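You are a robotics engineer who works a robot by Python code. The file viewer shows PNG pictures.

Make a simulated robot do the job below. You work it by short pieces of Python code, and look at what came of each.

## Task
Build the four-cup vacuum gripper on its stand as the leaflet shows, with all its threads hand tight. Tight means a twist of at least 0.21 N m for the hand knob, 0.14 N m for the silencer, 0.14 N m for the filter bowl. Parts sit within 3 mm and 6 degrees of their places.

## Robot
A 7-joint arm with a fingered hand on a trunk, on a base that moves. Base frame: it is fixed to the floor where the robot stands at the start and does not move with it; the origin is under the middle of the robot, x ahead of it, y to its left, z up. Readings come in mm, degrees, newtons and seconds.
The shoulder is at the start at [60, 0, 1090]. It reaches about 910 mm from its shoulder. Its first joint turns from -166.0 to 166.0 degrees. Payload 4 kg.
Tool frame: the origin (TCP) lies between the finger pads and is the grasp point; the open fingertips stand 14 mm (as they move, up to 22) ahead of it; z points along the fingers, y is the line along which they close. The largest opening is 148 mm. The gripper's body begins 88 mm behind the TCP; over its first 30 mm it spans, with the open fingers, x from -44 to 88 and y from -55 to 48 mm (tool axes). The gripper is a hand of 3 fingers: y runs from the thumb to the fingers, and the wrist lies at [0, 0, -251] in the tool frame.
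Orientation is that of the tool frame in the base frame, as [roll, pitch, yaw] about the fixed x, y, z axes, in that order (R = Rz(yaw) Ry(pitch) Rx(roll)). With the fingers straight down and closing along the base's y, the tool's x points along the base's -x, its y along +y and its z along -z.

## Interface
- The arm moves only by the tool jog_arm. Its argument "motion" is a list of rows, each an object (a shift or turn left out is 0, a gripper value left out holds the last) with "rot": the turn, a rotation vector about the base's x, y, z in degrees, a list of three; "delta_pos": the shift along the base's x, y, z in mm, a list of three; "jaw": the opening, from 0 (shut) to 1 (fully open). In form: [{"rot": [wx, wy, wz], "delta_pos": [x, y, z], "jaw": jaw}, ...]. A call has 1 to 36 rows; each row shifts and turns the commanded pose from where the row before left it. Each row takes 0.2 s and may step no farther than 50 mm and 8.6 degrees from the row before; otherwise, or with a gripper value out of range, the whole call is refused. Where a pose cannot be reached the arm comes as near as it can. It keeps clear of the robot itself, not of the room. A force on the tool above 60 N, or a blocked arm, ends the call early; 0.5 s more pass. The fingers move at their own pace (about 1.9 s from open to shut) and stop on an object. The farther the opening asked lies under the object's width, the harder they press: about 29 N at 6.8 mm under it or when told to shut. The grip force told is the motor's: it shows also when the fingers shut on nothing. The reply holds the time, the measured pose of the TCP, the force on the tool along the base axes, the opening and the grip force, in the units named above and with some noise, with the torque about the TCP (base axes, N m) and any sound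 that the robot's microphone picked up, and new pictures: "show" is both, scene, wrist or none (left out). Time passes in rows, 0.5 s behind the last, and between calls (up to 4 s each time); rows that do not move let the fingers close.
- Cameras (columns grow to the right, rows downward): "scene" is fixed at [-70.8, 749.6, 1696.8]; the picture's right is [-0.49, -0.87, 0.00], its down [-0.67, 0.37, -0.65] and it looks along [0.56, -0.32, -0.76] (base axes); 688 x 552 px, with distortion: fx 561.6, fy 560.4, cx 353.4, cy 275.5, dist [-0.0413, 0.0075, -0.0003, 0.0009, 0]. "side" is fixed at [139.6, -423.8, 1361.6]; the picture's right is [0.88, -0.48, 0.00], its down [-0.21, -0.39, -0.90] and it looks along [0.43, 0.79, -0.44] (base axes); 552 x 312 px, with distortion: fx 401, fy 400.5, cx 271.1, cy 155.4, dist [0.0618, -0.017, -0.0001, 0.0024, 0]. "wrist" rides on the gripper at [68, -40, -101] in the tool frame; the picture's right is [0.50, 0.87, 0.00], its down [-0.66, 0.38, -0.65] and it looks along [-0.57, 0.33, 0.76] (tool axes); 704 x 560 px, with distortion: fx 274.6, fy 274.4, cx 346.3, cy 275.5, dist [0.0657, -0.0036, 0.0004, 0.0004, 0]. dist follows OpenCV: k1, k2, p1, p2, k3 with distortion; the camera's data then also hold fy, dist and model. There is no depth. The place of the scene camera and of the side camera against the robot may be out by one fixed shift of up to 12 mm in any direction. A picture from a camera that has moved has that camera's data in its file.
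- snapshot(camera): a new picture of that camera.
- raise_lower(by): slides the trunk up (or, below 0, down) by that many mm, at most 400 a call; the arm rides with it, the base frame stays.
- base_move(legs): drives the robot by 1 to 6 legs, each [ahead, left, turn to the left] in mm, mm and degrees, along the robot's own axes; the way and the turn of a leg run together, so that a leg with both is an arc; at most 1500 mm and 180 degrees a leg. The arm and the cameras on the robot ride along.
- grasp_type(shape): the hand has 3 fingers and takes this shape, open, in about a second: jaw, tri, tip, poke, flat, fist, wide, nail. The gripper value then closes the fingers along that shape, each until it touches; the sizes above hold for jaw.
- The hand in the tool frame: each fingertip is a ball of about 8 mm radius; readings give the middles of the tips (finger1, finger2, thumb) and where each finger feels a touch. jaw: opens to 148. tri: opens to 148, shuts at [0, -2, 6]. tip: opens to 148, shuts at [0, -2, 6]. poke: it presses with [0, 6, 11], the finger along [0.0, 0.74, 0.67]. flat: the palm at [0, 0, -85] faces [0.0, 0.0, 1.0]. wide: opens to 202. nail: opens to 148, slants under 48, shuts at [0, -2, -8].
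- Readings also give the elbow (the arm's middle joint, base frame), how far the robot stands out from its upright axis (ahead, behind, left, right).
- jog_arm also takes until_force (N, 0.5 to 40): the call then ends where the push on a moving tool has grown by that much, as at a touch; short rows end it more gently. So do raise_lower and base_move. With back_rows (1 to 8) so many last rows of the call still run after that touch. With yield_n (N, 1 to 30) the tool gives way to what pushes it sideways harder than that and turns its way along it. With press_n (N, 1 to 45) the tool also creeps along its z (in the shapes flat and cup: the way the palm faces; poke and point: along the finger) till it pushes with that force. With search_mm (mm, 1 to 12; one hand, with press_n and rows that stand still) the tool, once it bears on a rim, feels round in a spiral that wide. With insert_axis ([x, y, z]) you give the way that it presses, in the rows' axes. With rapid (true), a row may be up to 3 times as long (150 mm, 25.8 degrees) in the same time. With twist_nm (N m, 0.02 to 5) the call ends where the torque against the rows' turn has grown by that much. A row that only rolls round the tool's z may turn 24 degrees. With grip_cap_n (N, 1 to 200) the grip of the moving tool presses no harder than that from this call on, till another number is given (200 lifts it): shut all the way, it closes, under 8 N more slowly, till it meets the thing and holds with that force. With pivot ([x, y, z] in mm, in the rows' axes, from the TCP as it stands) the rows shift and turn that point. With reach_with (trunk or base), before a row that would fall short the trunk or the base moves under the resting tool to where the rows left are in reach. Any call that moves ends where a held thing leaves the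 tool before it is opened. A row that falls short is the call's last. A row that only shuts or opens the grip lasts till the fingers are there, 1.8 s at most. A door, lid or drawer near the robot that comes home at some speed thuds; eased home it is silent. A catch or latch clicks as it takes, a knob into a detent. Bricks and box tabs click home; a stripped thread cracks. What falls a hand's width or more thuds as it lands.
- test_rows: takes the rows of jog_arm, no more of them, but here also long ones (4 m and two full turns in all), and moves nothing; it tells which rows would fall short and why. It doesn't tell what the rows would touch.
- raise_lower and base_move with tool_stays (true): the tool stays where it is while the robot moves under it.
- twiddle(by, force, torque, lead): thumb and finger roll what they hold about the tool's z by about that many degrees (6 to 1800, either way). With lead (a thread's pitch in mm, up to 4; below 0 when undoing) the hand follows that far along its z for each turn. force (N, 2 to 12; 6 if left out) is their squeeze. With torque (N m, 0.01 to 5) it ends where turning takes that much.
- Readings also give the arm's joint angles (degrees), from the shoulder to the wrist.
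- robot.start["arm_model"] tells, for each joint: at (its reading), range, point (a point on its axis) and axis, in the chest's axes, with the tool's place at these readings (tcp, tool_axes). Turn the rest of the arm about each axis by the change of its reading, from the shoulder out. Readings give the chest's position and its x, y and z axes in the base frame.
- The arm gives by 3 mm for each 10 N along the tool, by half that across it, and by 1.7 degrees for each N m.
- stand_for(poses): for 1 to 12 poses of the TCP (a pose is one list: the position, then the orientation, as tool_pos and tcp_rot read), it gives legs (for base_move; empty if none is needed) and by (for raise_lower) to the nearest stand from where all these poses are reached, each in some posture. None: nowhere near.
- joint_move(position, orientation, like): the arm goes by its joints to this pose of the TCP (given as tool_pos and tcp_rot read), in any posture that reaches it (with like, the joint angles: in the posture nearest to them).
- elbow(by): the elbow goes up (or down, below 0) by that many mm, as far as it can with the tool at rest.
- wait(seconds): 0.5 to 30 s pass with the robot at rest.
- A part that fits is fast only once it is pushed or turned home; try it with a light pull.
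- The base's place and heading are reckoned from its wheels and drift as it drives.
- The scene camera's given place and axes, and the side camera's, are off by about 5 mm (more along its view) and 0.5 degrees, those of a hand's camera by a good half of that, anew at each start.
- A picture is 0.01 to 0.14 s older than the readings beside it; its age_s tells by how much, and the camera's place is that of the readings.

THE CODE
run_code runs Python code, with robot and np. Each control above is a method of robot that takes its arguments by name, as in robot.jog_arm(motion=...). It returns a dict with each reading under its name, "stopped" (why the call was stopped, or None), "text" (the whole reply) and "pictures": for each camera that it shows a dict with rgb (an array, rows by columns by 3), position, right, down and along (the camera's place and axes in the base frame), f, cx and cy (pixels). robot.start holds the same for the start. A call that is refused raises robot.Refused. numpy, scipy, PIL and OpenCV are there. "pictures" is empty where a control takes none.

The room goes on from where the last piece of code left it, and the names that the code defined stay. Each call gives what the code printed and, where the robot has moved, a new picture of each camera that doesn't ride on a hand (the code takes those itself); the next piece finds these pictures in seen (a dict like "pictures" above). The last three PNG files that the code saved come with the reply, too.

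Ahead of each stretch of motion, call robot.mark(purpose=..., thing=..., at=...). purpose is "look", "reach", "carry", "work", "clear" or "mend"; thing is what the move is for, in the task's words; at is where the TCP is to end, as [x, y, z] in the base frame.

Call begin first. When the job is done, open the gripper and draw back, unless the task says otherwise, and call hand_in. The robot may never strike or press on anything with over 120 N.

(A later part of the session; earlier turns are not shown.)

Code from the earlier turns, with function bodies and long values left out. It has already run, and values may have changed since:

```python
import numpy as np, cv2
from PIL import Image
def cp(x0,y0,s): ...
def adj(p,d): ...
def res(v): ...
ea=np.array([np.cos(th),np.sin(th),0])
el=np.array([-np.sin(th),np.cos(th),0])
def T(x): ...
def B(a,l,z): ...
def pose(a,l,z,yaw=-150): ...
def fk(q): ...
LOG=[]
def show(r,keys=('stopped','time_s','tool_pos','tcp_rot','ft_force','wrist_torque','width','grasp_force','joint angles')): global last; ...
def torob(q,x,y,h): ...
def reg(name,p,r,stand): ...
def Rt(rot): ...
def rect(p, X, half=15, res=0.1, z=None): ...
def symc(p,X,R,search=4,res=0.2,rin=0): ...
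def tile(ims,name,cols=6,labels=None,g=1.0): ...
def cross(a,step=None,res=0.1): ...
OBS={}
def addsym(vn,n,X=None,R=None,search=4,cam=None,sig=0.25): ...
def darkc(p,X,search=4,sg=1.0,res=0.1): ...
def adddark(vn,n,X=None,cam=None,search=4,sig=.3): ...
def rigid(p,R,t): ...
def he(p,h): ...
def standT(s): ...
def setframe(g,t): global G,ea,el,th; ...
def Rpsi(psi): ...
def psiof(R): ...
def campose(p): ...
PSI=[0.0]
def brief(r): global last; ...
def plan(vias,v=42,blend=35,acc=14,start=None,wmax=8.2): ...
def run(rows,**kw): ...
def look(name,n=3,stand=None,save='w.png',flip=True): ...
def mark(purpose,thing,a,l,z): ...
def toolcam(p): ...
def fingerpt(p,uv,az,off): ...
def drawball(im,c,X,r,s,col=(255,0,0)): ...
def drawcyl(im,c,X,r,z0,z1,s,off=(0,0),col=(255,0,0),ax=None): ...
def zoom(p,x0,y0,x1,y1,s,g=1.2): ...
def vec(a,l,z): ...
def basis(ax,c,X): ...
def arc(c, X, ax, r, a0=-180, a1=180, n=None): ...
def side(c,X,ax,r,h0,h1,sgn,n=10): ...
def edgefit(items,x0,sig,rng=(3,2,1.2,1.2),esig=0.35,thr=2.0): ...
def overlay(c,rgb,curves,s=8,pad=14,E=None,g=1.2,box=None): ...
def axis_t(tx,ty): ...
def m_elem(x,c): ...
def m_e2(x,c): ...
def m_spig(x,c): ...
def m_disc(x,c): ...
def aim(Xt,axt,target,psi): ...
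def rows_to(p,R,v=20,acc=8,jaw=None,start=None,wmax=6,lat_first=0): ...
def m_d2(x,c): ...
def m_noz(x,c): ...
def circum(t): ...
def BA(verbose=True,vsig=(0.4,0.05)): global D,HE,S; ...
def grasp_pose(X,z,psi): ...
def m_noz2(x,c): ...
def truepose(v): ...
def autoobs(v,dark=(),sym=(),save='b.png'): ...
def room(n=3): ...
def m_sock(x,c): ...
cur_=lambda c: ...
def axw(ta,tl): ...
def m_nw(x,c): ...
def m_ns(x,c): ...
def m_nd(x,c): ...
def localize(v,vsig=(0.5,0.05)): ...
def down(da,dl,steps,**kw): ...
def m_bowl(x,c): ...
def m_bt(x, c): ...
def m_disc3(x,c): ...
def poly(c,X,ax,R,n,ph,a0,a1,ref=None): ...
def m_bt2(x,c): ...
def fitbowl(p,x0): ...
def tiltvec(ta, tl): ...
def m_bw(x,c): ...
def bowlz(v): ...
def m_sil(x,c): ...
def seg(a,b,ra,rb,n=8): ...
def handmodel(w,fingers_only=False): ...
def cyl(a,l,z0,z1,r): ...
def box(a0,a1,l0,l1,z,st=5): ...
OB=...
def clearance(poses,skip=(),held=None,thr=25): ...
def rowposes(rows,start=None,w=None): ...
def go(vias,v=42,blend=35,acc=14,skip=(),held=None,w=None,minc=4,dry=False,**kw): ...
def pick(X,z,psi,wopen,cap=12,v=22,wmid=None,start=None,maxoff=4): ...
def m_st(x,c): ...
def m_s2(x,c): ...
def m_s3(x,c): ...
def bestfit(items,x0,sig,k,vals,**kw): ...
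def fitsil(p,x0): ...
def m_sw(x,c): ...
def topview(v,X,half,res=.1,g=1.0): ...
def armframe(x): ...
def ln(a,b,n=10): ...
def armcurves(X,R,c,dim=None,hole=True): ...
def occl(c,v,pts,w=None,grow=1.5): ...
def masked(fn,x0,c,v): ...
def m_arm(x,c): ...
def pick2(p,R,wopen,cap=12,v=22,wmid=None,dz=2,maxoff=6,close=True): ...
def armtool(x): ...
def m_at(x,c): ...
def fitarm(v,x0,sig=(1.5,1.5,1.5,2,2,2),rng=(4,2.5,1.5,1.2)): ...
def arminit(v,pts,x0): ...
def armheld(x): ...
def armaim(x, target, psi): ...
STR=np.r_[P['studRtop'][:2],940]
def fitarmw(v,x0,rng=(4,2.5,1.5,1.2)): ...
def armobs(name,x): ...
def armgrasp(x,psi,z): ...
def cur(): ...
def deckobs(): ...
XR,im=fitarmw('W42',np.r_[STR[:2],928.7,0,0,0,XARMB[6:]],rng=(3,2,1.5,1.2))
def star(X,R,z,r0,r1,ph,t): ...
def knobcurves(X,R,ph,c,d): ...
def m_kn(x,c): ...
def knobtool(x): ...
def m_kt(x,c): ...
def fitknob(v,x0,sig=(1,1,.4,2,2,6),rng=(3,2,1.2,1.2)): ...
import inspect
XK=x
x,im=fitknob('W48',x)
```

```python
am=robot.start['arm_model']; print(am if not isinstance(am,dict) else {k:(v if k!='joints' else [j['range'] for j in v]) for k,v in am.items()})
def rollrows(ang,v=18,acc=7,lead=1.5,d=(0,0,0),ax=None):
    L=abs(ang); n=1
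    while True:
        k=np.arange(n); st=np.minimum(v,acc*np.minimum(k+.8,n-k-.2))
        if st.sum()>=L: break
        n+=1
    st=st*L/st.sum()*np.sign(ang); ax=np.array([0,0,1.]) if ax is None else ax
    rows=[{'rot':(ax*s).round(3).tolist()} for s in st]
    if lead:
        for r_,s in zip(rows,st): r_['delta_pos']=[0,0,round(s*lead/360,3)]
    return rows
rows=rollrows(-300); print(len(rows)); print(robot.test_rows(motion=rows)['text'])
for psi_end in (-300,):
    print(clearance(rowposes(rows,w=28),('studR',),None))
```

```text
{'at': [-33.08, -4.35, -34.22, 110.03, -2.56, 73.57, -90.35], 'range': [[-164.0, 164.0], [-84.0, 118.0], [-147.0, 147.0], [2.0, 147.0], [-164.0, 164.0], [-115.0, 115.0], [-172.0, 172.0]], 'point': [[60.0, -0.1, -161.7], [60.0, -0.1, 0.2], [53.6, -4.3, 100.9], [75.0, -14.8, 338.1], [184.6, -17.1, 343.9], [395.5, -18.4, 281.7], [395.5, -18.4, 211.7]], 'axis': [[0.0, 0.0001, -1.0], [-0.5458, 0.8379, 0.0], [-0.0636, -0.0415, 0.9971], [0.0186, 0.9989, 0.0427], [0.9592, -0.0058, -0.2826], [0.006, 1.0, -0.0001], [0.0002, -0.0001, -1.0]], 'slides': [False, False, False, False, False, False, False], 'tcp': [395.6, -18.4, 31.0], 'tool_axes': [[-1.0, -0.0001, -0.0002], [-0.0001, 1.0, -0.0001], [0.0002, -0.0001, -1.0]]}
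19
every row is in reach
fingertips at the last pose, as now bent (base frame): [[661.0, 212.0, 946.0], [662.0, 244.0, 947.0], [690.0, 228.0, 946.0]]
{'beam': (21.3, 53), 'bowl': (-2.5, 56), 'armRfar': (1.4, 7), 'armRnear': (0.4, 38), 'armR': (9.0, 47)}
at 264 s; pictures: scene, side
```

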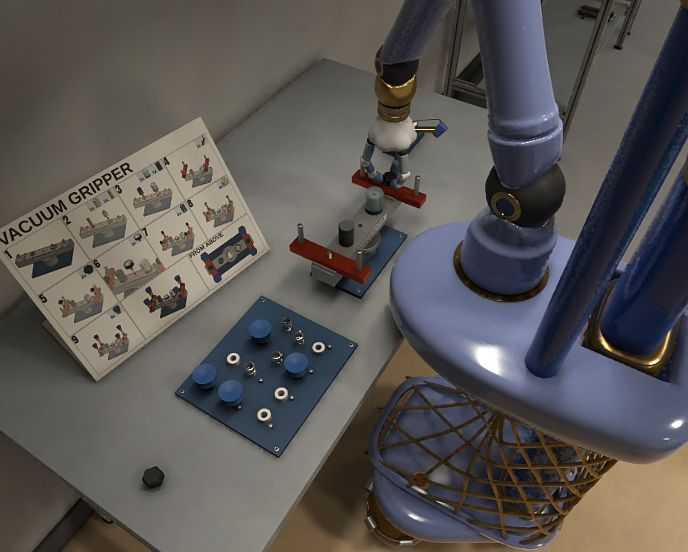

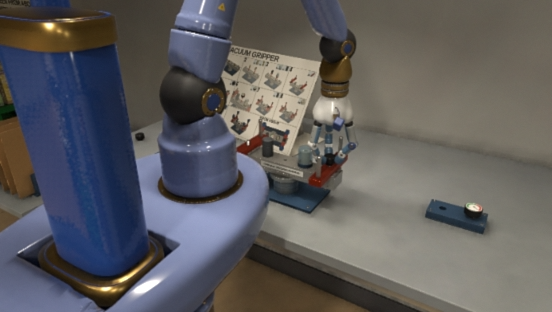

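```python
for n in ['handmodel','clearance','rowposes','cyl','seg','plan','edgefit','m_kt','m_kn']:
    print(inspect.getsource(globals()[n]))
for k,v in OB.items():
    try: print(k,[c.cell_contents for c in v.__closure__])
    except Exception as e: print(k,v)
```

```text
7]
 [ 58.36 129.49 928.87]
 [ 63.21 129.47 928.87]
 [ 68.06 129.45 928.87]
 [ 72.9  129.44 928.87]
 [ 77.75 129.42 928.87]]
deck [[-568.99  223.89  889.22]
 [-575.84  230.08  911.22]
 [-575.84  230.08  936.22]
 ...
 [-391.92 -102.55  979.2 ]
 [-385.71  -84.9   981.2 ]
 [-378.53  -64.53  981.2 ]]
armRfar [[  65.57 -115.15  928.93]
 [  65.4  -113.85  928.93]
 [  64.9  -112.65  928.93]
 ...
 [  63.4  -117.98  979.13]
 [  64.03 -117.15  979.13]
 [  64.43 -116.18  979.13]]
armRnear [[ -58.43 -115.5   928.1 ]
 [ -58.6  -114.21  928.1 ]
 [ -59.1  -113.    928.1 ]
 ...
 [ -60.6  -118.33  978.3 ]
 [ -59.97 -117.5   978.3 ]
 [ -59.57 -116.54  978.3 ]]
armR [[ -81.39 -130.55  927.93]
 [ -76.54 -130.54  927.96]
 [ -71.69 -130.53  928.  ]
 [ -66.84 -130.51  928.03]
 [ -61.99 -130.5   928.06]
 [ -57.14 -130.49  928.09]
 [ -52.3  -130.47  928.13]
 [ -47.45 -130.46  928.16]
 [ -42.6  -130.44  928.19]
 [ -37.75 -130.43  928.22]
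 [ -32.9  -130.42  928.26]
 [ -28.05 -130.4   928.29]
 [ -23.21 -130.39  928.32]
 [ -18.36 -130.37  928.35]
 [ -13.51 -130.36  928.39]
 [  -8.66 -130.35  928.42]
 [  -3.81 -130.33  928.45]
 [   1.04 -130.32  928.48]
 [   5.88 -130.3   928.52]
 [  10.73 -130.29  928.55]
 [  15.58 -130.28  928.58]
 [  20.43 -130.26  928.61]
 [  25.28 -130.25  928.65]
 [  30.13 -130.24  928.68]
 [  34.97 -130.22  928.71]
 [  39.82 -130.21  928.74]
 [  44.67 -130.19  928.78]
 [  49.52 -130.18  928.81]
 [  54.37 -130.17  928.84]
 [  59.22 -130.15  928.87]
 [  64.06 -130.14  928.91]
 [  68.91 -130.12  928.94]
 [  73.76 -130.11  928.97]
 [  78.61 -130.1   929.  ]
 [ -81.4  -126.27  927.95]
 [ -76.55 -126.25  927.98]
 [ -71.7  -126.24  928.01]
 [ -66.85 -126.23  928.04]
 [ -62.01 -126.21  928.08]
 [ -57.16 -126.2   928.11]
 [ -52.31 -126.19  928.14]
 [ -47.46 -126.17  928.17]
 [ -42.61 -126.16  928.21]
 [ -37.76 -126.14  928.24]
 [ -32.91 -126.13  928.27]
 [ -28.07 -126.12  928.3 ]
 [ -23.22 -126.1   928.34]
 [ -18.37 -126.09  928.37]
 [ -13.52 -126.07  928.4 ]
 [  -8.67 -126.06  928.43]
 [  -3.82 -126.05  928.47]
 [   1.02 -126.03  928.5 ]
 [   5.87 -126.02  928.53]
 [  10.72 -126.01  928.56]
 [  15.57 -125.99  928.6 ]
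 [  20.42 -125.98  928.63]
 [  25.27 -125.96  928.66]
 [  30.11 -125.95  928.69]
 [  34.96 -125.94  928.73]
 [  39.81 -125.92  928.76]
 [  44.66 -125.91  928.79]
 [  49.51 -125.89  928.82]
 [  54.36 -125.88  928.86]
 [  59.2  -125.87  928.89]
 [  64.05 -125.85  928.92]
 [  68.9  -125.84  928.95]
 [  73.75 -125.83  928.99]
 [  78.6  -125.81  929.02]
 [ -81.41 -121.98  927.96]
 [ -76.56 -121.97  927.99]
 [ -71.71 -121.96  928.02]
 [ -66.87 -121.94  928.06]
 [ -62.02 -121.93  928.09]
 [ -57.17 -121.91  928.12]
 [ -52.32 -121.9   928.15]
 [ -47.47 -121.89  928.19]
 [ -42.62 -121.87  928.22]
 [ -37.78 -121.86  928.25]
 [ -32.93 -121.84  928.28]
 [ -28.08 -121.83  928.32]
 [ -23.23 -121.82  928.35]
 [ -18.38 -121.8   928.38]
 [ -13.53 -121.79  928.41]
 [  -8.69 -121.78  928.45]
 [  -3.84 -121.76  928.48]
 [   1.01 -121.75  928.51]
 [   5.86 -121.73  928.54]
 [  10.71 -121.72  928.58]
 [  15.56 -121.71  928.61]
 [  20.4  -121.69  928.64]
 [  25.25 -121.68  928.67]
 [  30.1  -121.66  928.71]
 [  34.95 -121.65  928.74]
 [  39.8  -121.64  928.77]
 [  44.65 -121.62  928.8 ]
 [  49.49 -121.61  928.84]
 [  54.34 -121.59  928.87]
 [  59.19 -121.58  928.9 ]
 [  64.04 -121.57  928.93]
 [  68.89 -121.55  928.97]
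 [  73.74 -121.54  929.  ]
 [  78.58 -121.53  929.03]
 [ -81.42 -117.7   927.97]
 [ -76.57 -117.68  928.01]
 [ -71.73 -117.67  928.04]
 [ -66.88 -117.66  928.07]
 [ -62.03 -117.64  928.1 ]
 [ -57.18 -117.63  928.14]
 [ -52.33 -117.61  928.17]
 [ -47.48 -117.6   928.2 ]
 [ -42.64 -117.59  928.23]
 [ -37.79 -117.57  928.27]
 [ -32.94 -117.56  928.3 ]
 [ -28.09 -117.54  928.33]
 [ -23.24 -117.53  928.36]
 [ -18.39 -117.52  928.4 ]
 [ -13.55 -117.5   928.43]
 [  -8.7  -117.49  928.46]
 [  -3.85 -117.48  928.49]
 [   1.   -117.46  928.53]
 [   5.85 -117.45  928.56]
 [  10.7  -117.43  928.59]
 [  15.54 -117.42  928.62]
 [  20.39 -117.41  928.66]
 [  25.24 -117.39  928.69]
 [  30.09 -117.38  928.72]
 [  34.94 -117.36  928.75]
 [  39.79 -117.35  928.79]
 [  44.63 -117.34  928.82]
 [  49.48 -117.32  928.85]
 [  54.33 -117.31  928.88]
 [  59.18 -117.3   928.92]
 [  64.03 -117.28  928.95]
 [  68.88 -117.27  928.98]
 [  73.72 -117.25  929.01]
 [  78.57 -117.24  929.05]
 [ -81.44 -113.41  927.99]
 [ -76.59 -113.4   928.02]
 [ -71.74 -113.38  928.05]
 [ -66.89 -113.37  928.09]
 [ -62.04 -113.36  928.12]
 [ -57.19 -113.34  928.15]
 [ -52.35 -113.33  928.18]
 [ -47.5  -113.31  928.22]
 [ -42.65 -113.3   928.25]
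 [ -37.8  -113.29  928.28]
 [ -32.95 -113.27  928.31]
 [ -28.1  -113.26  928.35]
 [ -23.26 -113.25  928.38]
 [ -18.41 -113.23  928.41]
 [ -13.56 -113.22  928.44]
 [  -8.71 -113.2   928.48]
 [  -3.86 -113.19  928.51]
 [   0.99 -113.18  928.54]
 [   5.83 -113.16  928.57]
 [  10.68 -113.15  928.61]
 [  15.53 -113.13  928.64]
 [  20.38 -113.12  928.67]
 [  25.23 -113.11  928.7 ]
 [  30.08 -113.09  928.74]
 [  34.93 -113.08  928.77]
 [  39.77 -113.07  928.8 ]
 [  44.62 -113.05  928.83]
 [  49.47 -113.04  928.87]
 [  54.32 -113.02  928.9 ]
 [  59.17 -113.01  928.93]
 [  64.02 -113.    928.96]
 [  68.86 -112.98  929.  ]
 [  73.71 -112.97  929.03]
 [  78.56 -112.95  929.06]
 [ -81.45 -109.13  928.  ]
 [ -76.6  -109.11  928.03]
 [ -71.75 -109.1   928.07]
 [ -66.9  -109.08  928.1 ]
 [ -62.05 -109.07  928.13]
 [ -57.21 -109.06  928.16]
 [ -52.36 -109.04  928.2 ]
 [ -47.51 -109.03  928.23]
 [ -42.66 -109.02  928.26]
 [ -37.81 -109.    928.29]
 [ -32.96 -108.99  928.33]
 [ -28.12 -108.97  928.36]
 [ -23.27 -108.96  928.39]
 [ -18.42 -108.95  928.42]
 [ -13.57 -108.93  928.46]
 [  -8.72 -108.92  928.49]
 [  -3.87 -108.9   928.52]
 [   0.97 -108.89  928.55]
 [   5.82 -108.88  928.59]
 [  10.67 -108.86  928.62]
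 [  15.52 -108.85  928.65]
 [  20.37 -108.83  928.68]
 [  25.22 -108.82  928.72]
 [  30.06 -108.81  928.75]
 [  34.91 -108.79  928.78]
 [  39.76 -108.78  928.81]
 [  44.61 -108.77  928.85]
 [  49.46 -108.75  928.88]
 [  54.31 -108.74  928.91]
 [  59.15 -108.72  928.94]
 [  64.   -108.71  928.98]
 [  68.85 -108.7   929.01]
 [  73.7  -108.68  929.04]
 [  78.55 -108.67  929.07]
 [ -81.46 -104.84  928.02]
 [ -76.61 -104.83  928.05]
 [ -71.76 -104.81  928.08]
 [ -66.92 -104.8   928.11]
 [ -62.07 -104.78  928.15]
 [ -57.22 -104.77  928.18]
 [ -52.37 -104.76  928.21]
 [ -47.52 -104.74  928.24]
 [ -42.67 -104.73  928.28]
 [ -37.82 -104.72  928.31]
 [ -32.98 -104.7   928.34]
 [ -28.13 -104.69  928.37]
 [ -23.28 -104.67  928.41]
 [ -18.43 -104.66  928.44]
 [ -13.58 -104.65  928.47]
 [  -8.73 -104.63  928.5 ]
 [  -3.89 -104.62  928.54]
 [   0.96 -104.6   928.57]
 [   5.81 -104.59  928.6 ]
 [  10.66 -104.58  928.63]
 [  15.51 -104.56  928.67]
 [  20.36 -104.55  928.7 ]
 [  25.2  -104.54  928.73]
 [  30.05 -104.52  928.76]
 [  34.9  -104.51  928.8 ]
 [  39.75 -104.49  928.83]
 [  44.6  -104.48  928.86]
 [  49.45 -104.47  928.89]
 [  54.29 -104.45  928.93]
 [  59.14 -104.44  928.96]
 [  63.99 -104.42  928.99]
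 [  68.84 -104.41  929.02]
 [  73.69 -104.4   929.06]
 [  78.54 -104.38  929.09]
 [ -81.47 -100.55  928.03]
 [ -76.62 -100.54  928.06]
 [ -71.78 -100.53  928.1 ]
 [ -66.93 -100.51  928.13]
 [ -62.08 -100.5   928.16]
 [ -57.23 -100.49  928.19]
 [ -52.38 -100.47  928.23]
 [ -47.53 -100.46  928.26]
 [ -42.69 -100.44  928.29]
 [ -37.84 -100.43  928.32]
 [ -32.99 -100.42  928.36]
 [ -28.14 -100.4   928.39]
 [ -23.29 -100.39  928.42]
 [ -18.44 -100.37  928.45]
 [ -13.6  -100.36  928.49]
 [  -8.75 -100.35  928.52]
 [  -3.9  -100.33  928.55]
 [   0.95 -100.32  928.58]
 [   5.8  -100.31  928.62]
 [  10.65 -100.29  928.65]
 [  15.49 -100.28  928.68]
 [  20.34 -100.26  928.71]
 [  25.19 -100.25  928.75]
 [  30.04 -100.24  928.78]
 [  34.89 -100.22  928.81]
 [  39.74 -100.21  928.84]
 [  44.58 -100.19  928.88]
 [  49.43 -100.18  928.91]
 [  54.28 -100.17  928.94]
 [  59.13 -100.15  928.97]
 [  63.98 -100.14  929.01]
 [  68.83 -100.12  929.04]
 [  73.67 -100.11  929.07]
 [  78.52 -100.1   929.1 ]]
at 264 s; pictures: none, as the robot has not moved
```

```python
for k,v in OB.items(): print(k,v.min(0),v.max(0))
```

```text
leaflet [167.36  59.4  821.  ] [ 387.86  497.52 1086.68]
beam [ -27. -137.  916.] [ 23. 137. 916.]
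bowl [-20.5 -71.  913. ] [ 16.5 -34.  960. ]
studR [  -6.8 -120.   913. ] [   3.2 -110.   940. ]
studL [ -7.4 109.3 913. ] [  2.6 119.3 940. ]
knob2 [ 14. 556. 821.] [ 48. 590. 839.]
gauge [  80. -438.  839.] [ 116. -402.  865.]
cup1 [ 20.79 261.23 845.  ] [ 58.79 299.23 872.  ]
cup2 [-73.   286.18 845.  ] [-35.   324.18 872.  ]
cup3 [-11.9  386.66 845.  ] [ 26.1  424.66 872.  ]
cup4 [ 46.16 383.94 845.  ] [ 84.16 421.94 872.  ]
sil [-16.1  40.1 913. ] [ 12.9  69.1 958.5]
armLfar [ 54.69 109.49 928.96] [ 64.69 119.49 979.16]
armLnear [-69.31 109.99 928.96] [-59.31 119.99 979.16]
armL [-82.37  99.42 928.87] [ 77.75 130.06 929.05]
deck [-575.84 -112.06  889.18] [-120.12  237.91  981.22]
armRfar [  55.57 -120.15  928.93] [  65.57 -110.15  979.13]
armRnear [ -68.43 -120.5   928.1 ] [ -58.43 -110.5   978.3 ]
armR [ -81.47 -130.55  927.93] [  78.61 -100.1   929.1 ]
at 264 s; pictures: none, as the robot has not moved
```

```python
mark('work','hand knob',-1.7,-115,952)
def tz():
    return -Rt(last['tcp_rot'])[:,2]
rows=rollrows(-260,v=16,acc=6,lead=1.5)
rows[0]['delta_pos']=vec(0.4,0.4,-0.05)
try:
    r=run(rows,twist_nm=0.14)
except robot.Refused as e:
    print('refused',e); PSI[0]=0.2
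    print(robot.test_rows(motion=[{'rot':[0,0,-16]}])['text'])
```

```text
t=268.5 T=[  -1.2  -114.07  952.2 ] psi=-260.0 tilt=[ 0.63 -0.09] F=[-1.41 -0.48  0.7 ] M=[-0.03, 0.02, 0.03] w=27.0 g=11.7 q=[-34.5, 39.5, -73.1, 135.0, 56.4, 47.2, 91.7] trunk=2.0  ['touch: [[12.0, 6.7, 4.8], [-11.6, 7.9, 4.8], [0.1, -14.5, 5.3]]', "joints allow a turn about the tool's z of: [90.0, -360.0]"]
at 268 s; pictures: scene, side
```

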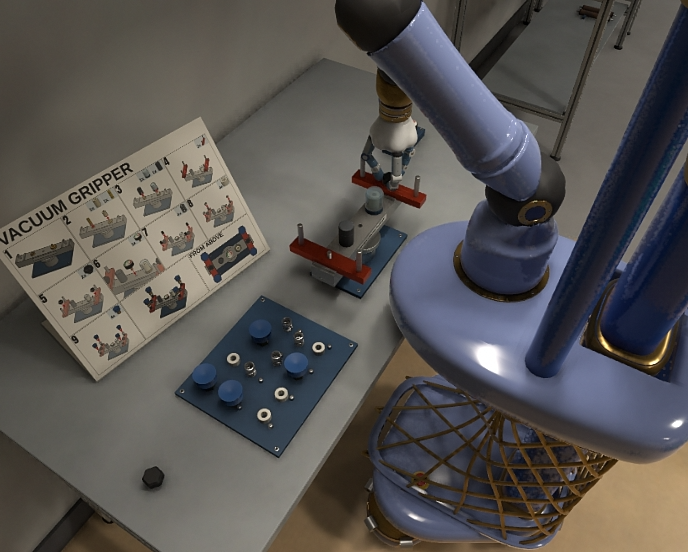

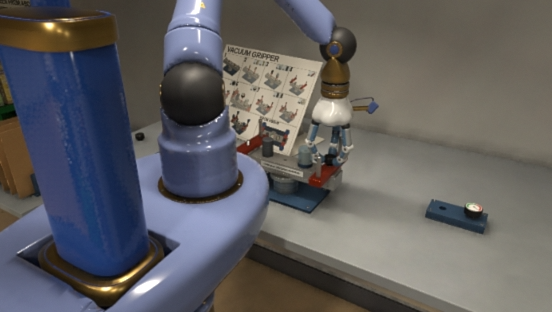

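```python
print(last['elbow'],T(last['elbow']))
p=look('W49')
x,im=fitknob('W49',x); Image.fromarray(im).save('a.png')
```

```text
[481.2, 397.7, 1405.2] [ -86.08  124.04 1405.2 ]
W49 camTCP [  -2.67 -115.07  950.88] psi 99.89 tilt [ 0.53 -0.05] tips [[16.0, 9.2, 4.2], [-15.5, 8.5, 4.6], [0.0, -19.3, 4.9]]
knob in tool [-1.09  0.6  20.53 -0.63  0.84 26.78] rms 0.35 tips (array([ 0.46, -0.82,  4.57]), np.float64(18.486087133608155)) | bottom [  -3.26 -114.11  930.34] up [-0.06  0.98]
at 268 s; pictures: w.png, a.png
```

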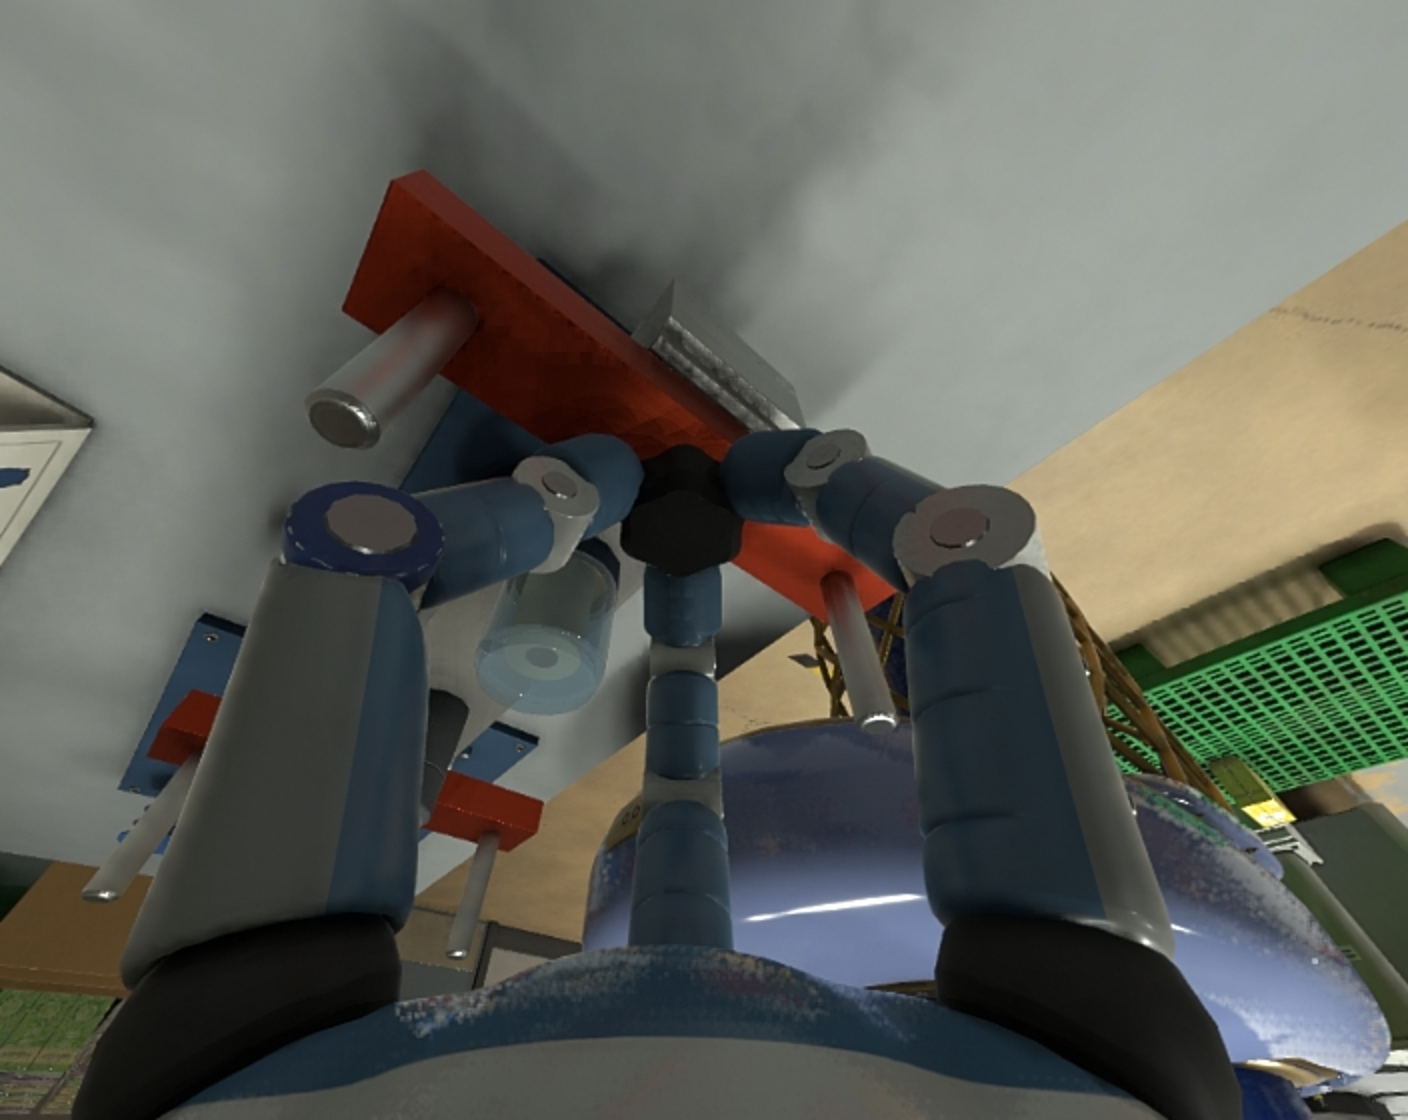

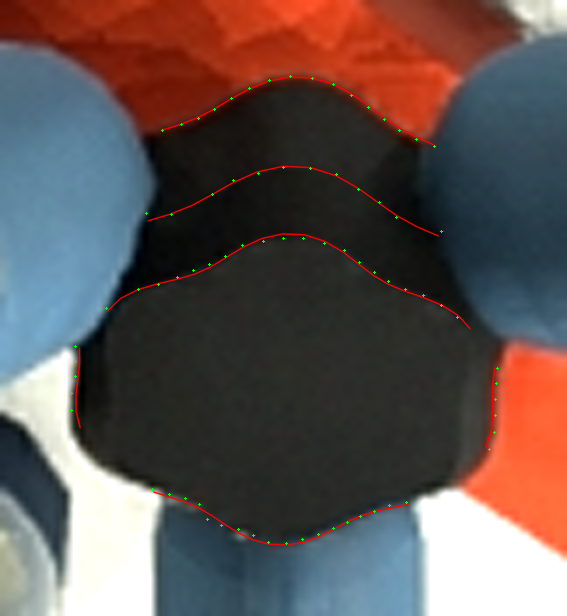

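```python
def gap(v,XA,xk,show=None):
    xa,ia=fitarmw(v,XA); xk,ik=fitknob(v,xk); tp,R=truepose(v); X=tp+R@xk[:3]; o,Ra=armframe(xa)
    d=X-o; print('>>',v,'knob rel. arm',np.array([d@ea,d@el,d[2]]),'TCP rel arm',np.array([(tp-o)@ea,(tp-o)@el,(tp-o)[2]]))
    if show: Image.fromarray(ia).save(show)
    return xk,d,tp-o
xk,_,_=gap('W48',XR,XK)
xk,_,_=gap('W49',XR,xk,'a.png')
```

```text
arm top centre [  -0.95 -115.54  928.86] yaw/tilts [ 0.45  0.53 -0.18] rms 0.37
knob in tool [-0.75  0.07 20.17 -0.07  0.89 24.77] rms 0.35 tips (array([-0.19, -0.45,  4.43]), np.float64(18.849605072921715)) | bottom [  -1.21 -115.56  932.92] up [1.03 0.29]
>> W48 knob rel. arm [-0.26 -0.02  4.05] TCP rel arm [-0.96  0.04 24.23]
arm top centre [  -1.66 -114.38  927.34] yaw/tilts [0.28 0.14 0.11] rms 0.27
knob in tool [-1.02  0.63 20.48 -0.77  0.93 26.82] rms 0.36 tips (array([ 0.46, -0.82,  4.57]), np.float64(18.486087133608155)) | bottom [  -3.27 -114.19  930.4 ] up [0.07 1.1 ]
>> W49 knob rel. arm [-1.62  0.19  3.05] TCP rel arm [-1.01 -0.69 23.54]
at 268 s; pictures: a.png
```

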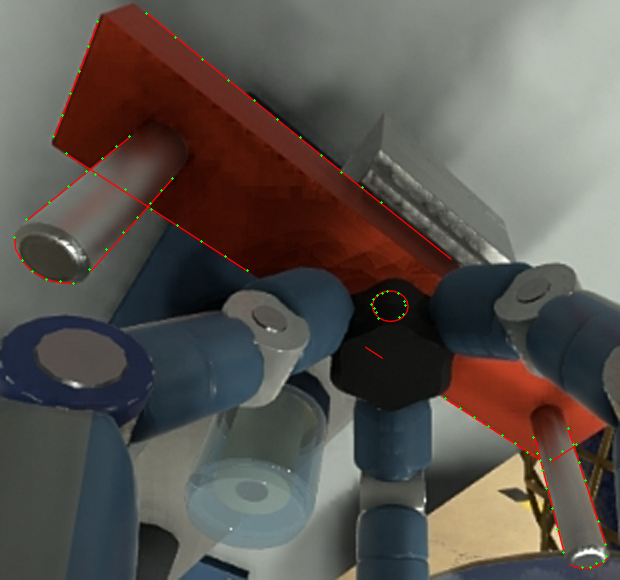

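```python
seen_=set()
for r in LOG:
    if 'fingertips' in r and r.get('shape')=='tip':
        t=np.array(r['fingertips']); k=(round(r['width']),round(r['grasp_force']))
        if k in seen_: continue
        seen_.add(k); print(r['time_s'],r['width'],r['grasp_force'],np.hypot(t[:,0],t[:,1]).round(1),t[:,2])
```

```text
6.4 147.7 0.0 [82.5 82.7 81.9] [6.1 5.3 6.5]
10.1 47.2 0.1 [33.2 32.4 32. ] [6.8 6.  6.9]
11.6 35.5 0.0 [25.8 24.9 26.1] [5.6 5.2 5.7]
13.4 19.3 10.3 [15.2 14.3 17.3] [4.5 5.  4.9]
17.6 18.9 10.6 [14.  14.7 18.1] [5.1 5.1 5.6]
18.8 19.3 7.0 [15.1 14.7 18.1] [5.2 5.1 5.6]
21.2 19.8 9.8 [15.1 14.7 17.4] [5.2 5.1 4.5]
22.6 38.2 0.1 [26.9 26.9 27.1] [6.4 6.  5.9]
25.4 34.6 0.1 [25.7 25.6 24.7] [6.1 6.  6.1]
26.7 27.1 0.0 [21.1 20.3 21.1] [5.1 6.1 6.4]
28.4 11.9 11.6 [12.9 12.2 11.6] [4.8 5.1 4.8]
38.9 30.8 0.0 [21.9 22.8 23.6] [5.5 5.5 4.2]
42.0 54.2 0.0 [34.6 34.  34.7] [6.4 5.8 5.6]
44.6 31.1 12.1 [23.6 21.7 22.2] [4.7 5.1 6.5]
70.2 41.6 0.1 [28.5 27.7 27.6] [5.8 6.2 7. ]
126.2 41.2 0.1 [28.2 27.7 27.6] [6.1 6.2 7. ]
131.3 45.9 0.0 [31.5 29.8 30.8] [5.9 5.8 6. ]
134.0 24.1 11.8 [19.1 19.6 18.8] [4.6 4.4 5.9]
210.3 34.3 0.0 [24.3 24.4 24.8] [6.5 6.1 6.2]
213.1 69.2 0.1 [42.7 42.3 43.5] [6.8 5.8 6.1]
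214.4 67.3 0.2 [42.1 41.4 42.2] [5.9 5.9 6.3]
216.6 35.4 19.6 [15.6 13.9 27.8] [0.  0.8 5.9]
218.1 55.6 0.1 [36.4 35.9 36.5] [6.6 6.  6.3]
220.0 37.2 10.2 [21.1 19.2 31.6] [5.3 7.  6. ]
223.7 34.6 10.7 [12.8 11.2 33.1] [2.4 3.8 6.1]
225.0 34.6 10.0 [12.8 11.2 33.1] [2.4 3.8 6.1]
228.3 34.3 10.7 [13.5 11.2 33.1] [2.3 3.8 6.1]
229.2 34.3 10.1 [13.5 11.2 33.1] [2.3 3.8 6.1]
230.7 57.9 0.2 [35.2 40.  35.8] [6.1 6.  5.8]
235.2 71.5 0.0 [43.6 43.8 42.8] [5.9 6.3 6.4]
241.7 35.4 3.4 [19.3 24.  33.2] [6.7 5.7 6.1]
249.9 33.3 10.4 [10.2 12.7 30.8] [2.2 2.  5.5]
251.4 49.5 0.1 [32.3 33.1 33.9] [5.8 6.  5.6]
254.2 44.8 0.1 [30.8 30.2 29.6] [5.5 5.8 6.9]
257.1 29.4 11.8 [21.1 20.9 21.2] [4.6 4.7 4.8]
262.2 28.1 11.9 [18.5 18.8 19.5] [4.2 4.2 5.5]
268.5 27.0 11.7 [18.5 17.7 19.3] [4.2 4.6 4.9]
at 268 s; pictures: none, as the robot has not moved
```

```python
def regrip(back,dz=0.4,d=(0,0),w=34,lift=9.,cap=12):
    rows=rollrows(back,v=23.5,acc=8,lead=0); n=len(rows)
    up=[.4,.4,.2]; dn=[.25,.4,.35]
    for r_ in rows: r_['delta_pos']=[0,0,0]
    for i,f in enumerate(up): rows[i]['delta_pos']=[0,0,lift*f]
    for i,f in enumerate(dn): rows[n-3+i]['delta_pos']=vec(d[0]*f,d[1]*f,-(lift-dz)*f)
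    rows=[{'jaw':w/148}]+rows+[{},{'jaw':0.0}]
    ps=PSI[0]
    try: return run(rows,grip_cap_n=cap)
    except robot.Refused as e:
        PSI[0]=ps; raise
r=regrip(280,dz=0.5)
p=look('W50'); xk,d,t=gap('W50',XR,np.r_[xk[:5],(xk[5]-20)%60],'a.png')
```

```text
Traceback (most recent call last):
  File "code96", line 12, in <module>
    r=regrip(280,dz=0.5)
  File "code96", line 9, in regrip
    try: return run(rows,grip_cap_n=cap)
                ~~~^^^^^^^^^^^^^^^^^^^^^
  File "code18", line 64, in run
    r=brief(robot.jog_arm(motion=rows[i:i+36],**kw))
            ~~~~~~~~~~~~~^^^^^^^^^^^^^^^^^^^^^^^^^^
Refused: row 3 steps farther than a row can; nothing moved
at 268 s; pictures: scene, side
```

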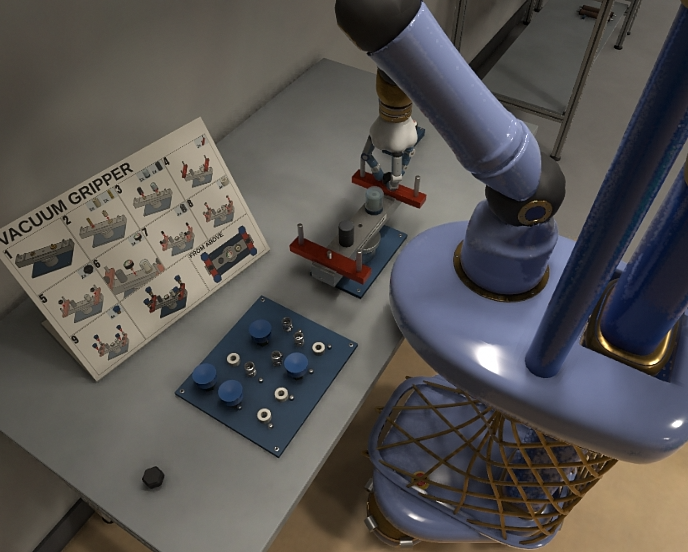

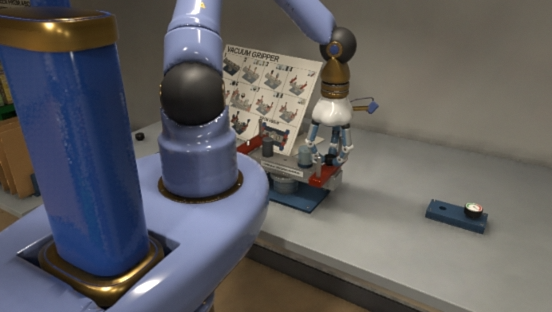

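```python
def regrip(back,dz=0.4,d=(0,0),w=34,lift=9.,cap=12,close=True):
    mid=back-2*(4+8.4); n=int(np.ceil((mid-32)/23.5)); st=[16]+[(mid-32)/n]*n+[16]
    rows=[{'jaw':w/148},{'rot':[0,0,4],'delta_pos':[0,0,lift*.5]},{'rot':[0,0,8.4],'delta_pos':[0,0,lift*.5]}]+[{'rot':[0,0,round(s,3)]} for s in st]
    rows+=[{'rot':[0,0,8.4],'delta_pos':vec(d[0]*.5,d[1]*.5,-(lift-dz)*.55)},{'rot':[0,0,4],'delta_pos':vec(d[0]*.5,d[1]*.5,-(lift-dz)*.45)}]
    if close: rows+=[{},{'jaw':0.0}]
    ps=PSI[0]
    try: return run(rows,grip_cap_n=cap)
    except robot.Refused as e:
        PSI[0]=ps; raise
print(PSI)
r=regrip(280,dz=0.5)
p=look('W50'); xk,d,t=gap('W50',XR,np.r_[xk[:5],(xk[5]-20)%60],'a.png')
```

```text
[np.float64(-259.99790553258987)]
t=274.2 T=[  -2.45 -115.1   951.7 ] psi=20.0 tilt=[-0.12 -0.26] F=[-0.8   0.21 -0.8 ] M=[-0.02, -0.02, 0.03] w=24.3 g=12.0 q=[16.6, 16.5, -11.1, 134.6, 5.7, 29.4, -141.3] trunk=2.0  ['mean force: [-0.42, 0.14, 0.05]', 'touch: [[11.5, 8.2, 5.5], [-13.2, 5.8, 5.6], [1.5, -14.1, 4.5]]', "joints allow a turn about the tool's z of: [360.0, -100.0]"]
W50 camTCP [  -1.71 -115.69  949.35] psi 20.01 tilt [-0.21 -0.25] tips [[17.8, 10.9, 5.5], [-15.8, 10.4, 5.3], [0.0, -19.3, 4.9]]
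arm top centre [  -0.82 -115.46  926.61] yaw/tilts [0.38 0.07 0.05] rms 0.22
knob in tool [ -0.81   0.66  19.81  -0.54   0.8  -14.53] rms 0.35 tips (array([1.15, 0.37, 5.23]), np.float64(19.699864878112397)) | bottom [  -1.24 -114.88  929.54] up [1.15 0.02]
>> W50 knob rel. arm [-0.42  0.58  2.93] TCP rel arm [-0.89 -0.23 22.74]
at 274 s; pictures: scene, side, w.png, a.png
```

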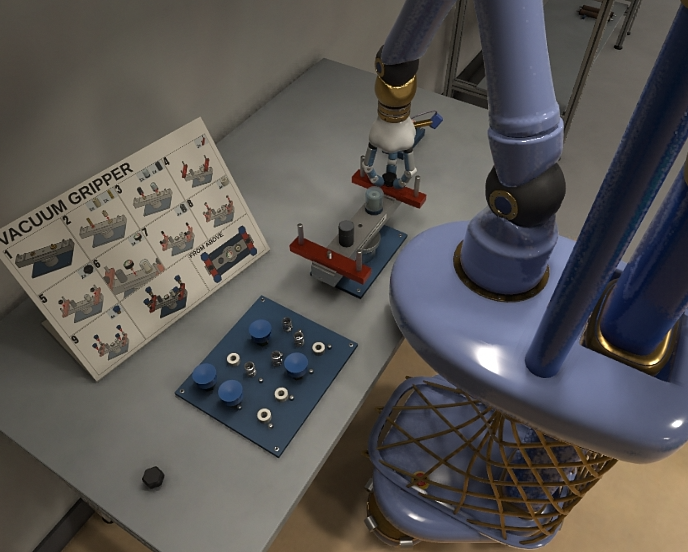

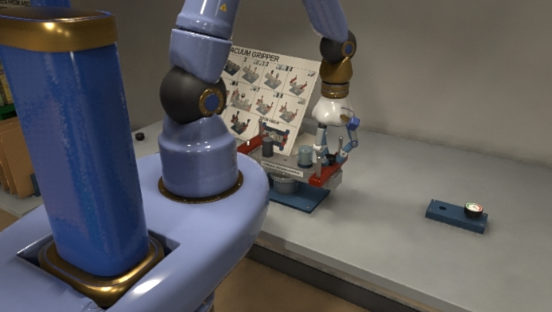

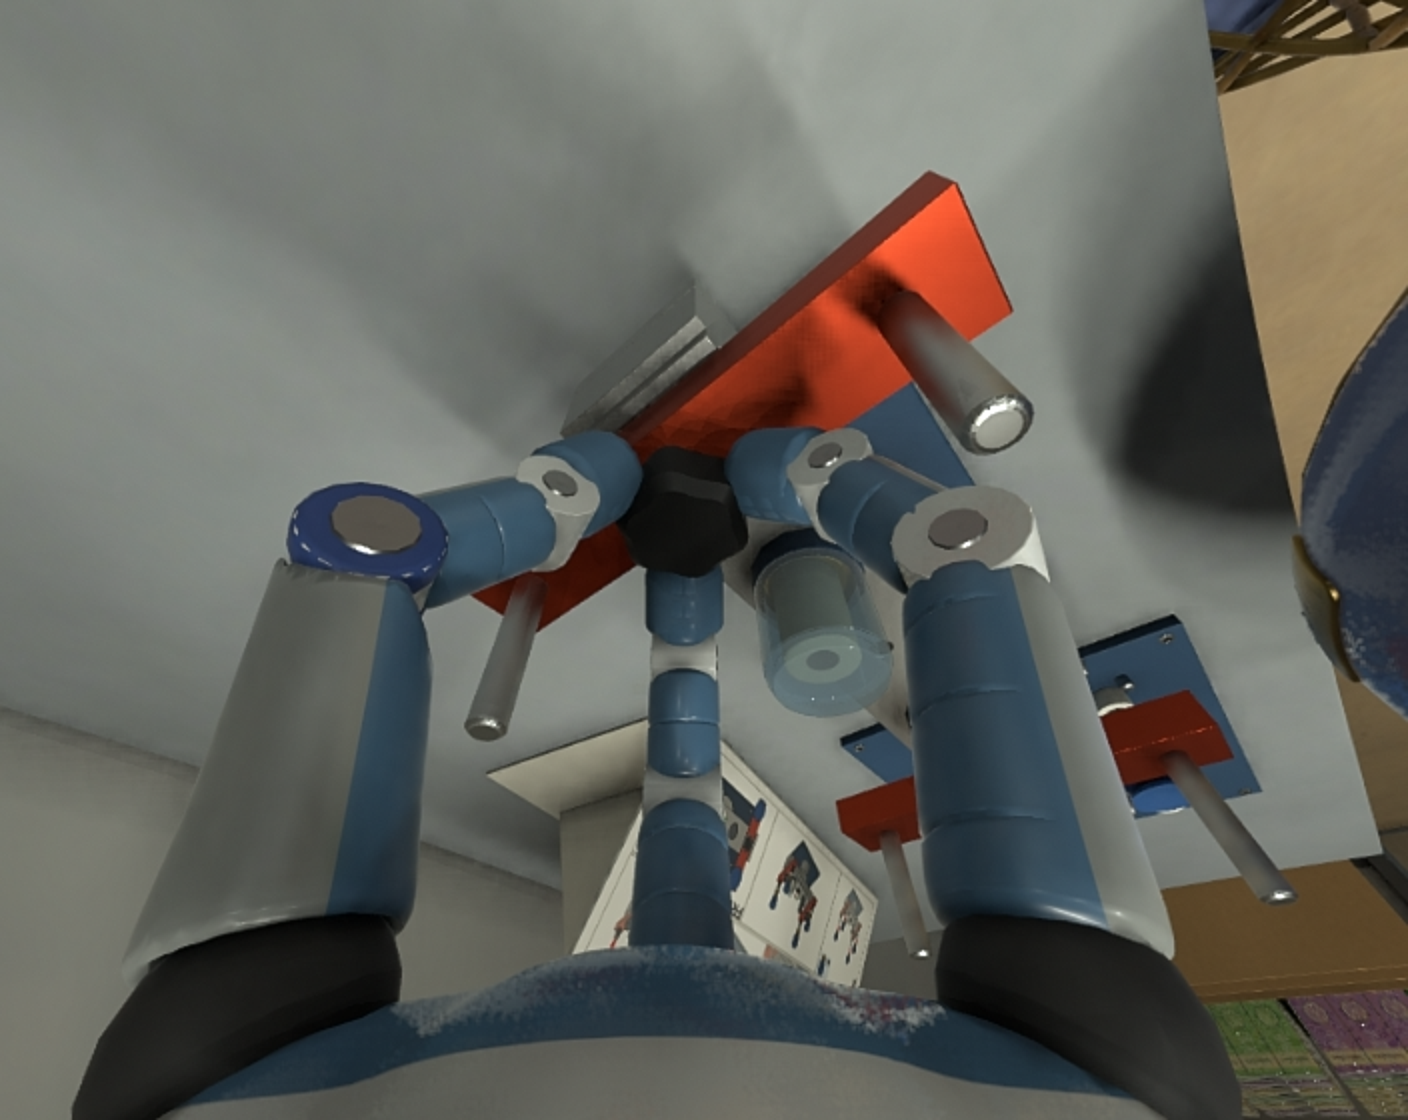

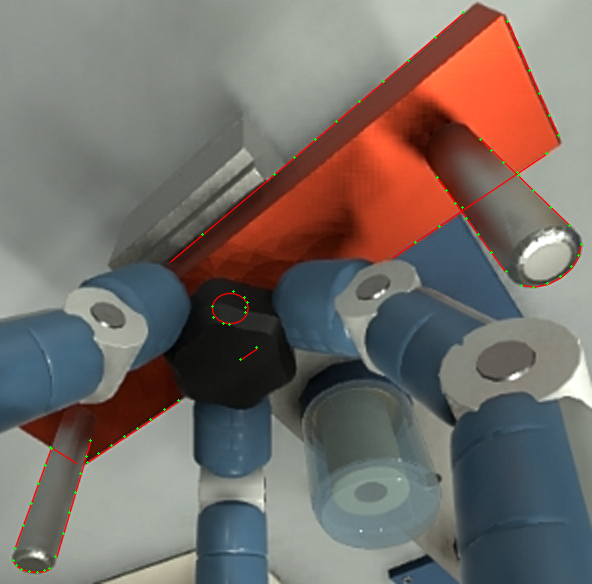

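```python
rows=rollrows(-280,v=18,acc=6,lead=0)
rows[0]['delta_pos']=vec(0.3,0.0,0.6)
r=run(rows,twist_nm=0.14)
p=look('W51'); xk,d,t=gap('W51',XR,xk,'a.png')
```

```text
t=278.6 T=[  -2.64 -115.45  951.6 ] psi=-260.0 tilt=[0.18 0.13] F=[-1.34  0.05  0.2 ] M=[-0.01, 0.0, 0.01] w=23.9 g=12.1 q=[-35.1, 41.2, -74.4, 134.7, 57.5, 49.1, 90.6] trunk=2.0  ['touch: [[11.3, 8.0, 6.0], [-12.9, 6.4, 6.1], [0.6, -13.8, 5.0]]', "joints allow a turn about the tool's z of: [90.0, -360.0]"]
W51 camTCP [  -2.7  -115.81  951.54] psi 100.10 tilt [0.17 0.09] tips [[16.2, 9.9, 5.6], [-17.2, 10.7, 5.8], [0.0, -19.3, 4.9]]
arm top centre [  -2.15 -115.17  928.97] yaw/tilts [0.36 0.14 0.15] rms 0.28
knob in tool [ -0.89   0.63  20.22  -0.35   0.96 -18.25] rms 0.40 tips (array([-0.74,  0.21,  5.43]), np.float64(19.519475166021476)) | bottom [  -3.42 -115.01  931.32] up [0.   0.92]
>> W51 knob rel. arm [-1.26  0.16  2.34] TCP rel arm [-0.55 -0.64 22.56]
at 279 s; pictures: scene, side, w.png, a.png
```

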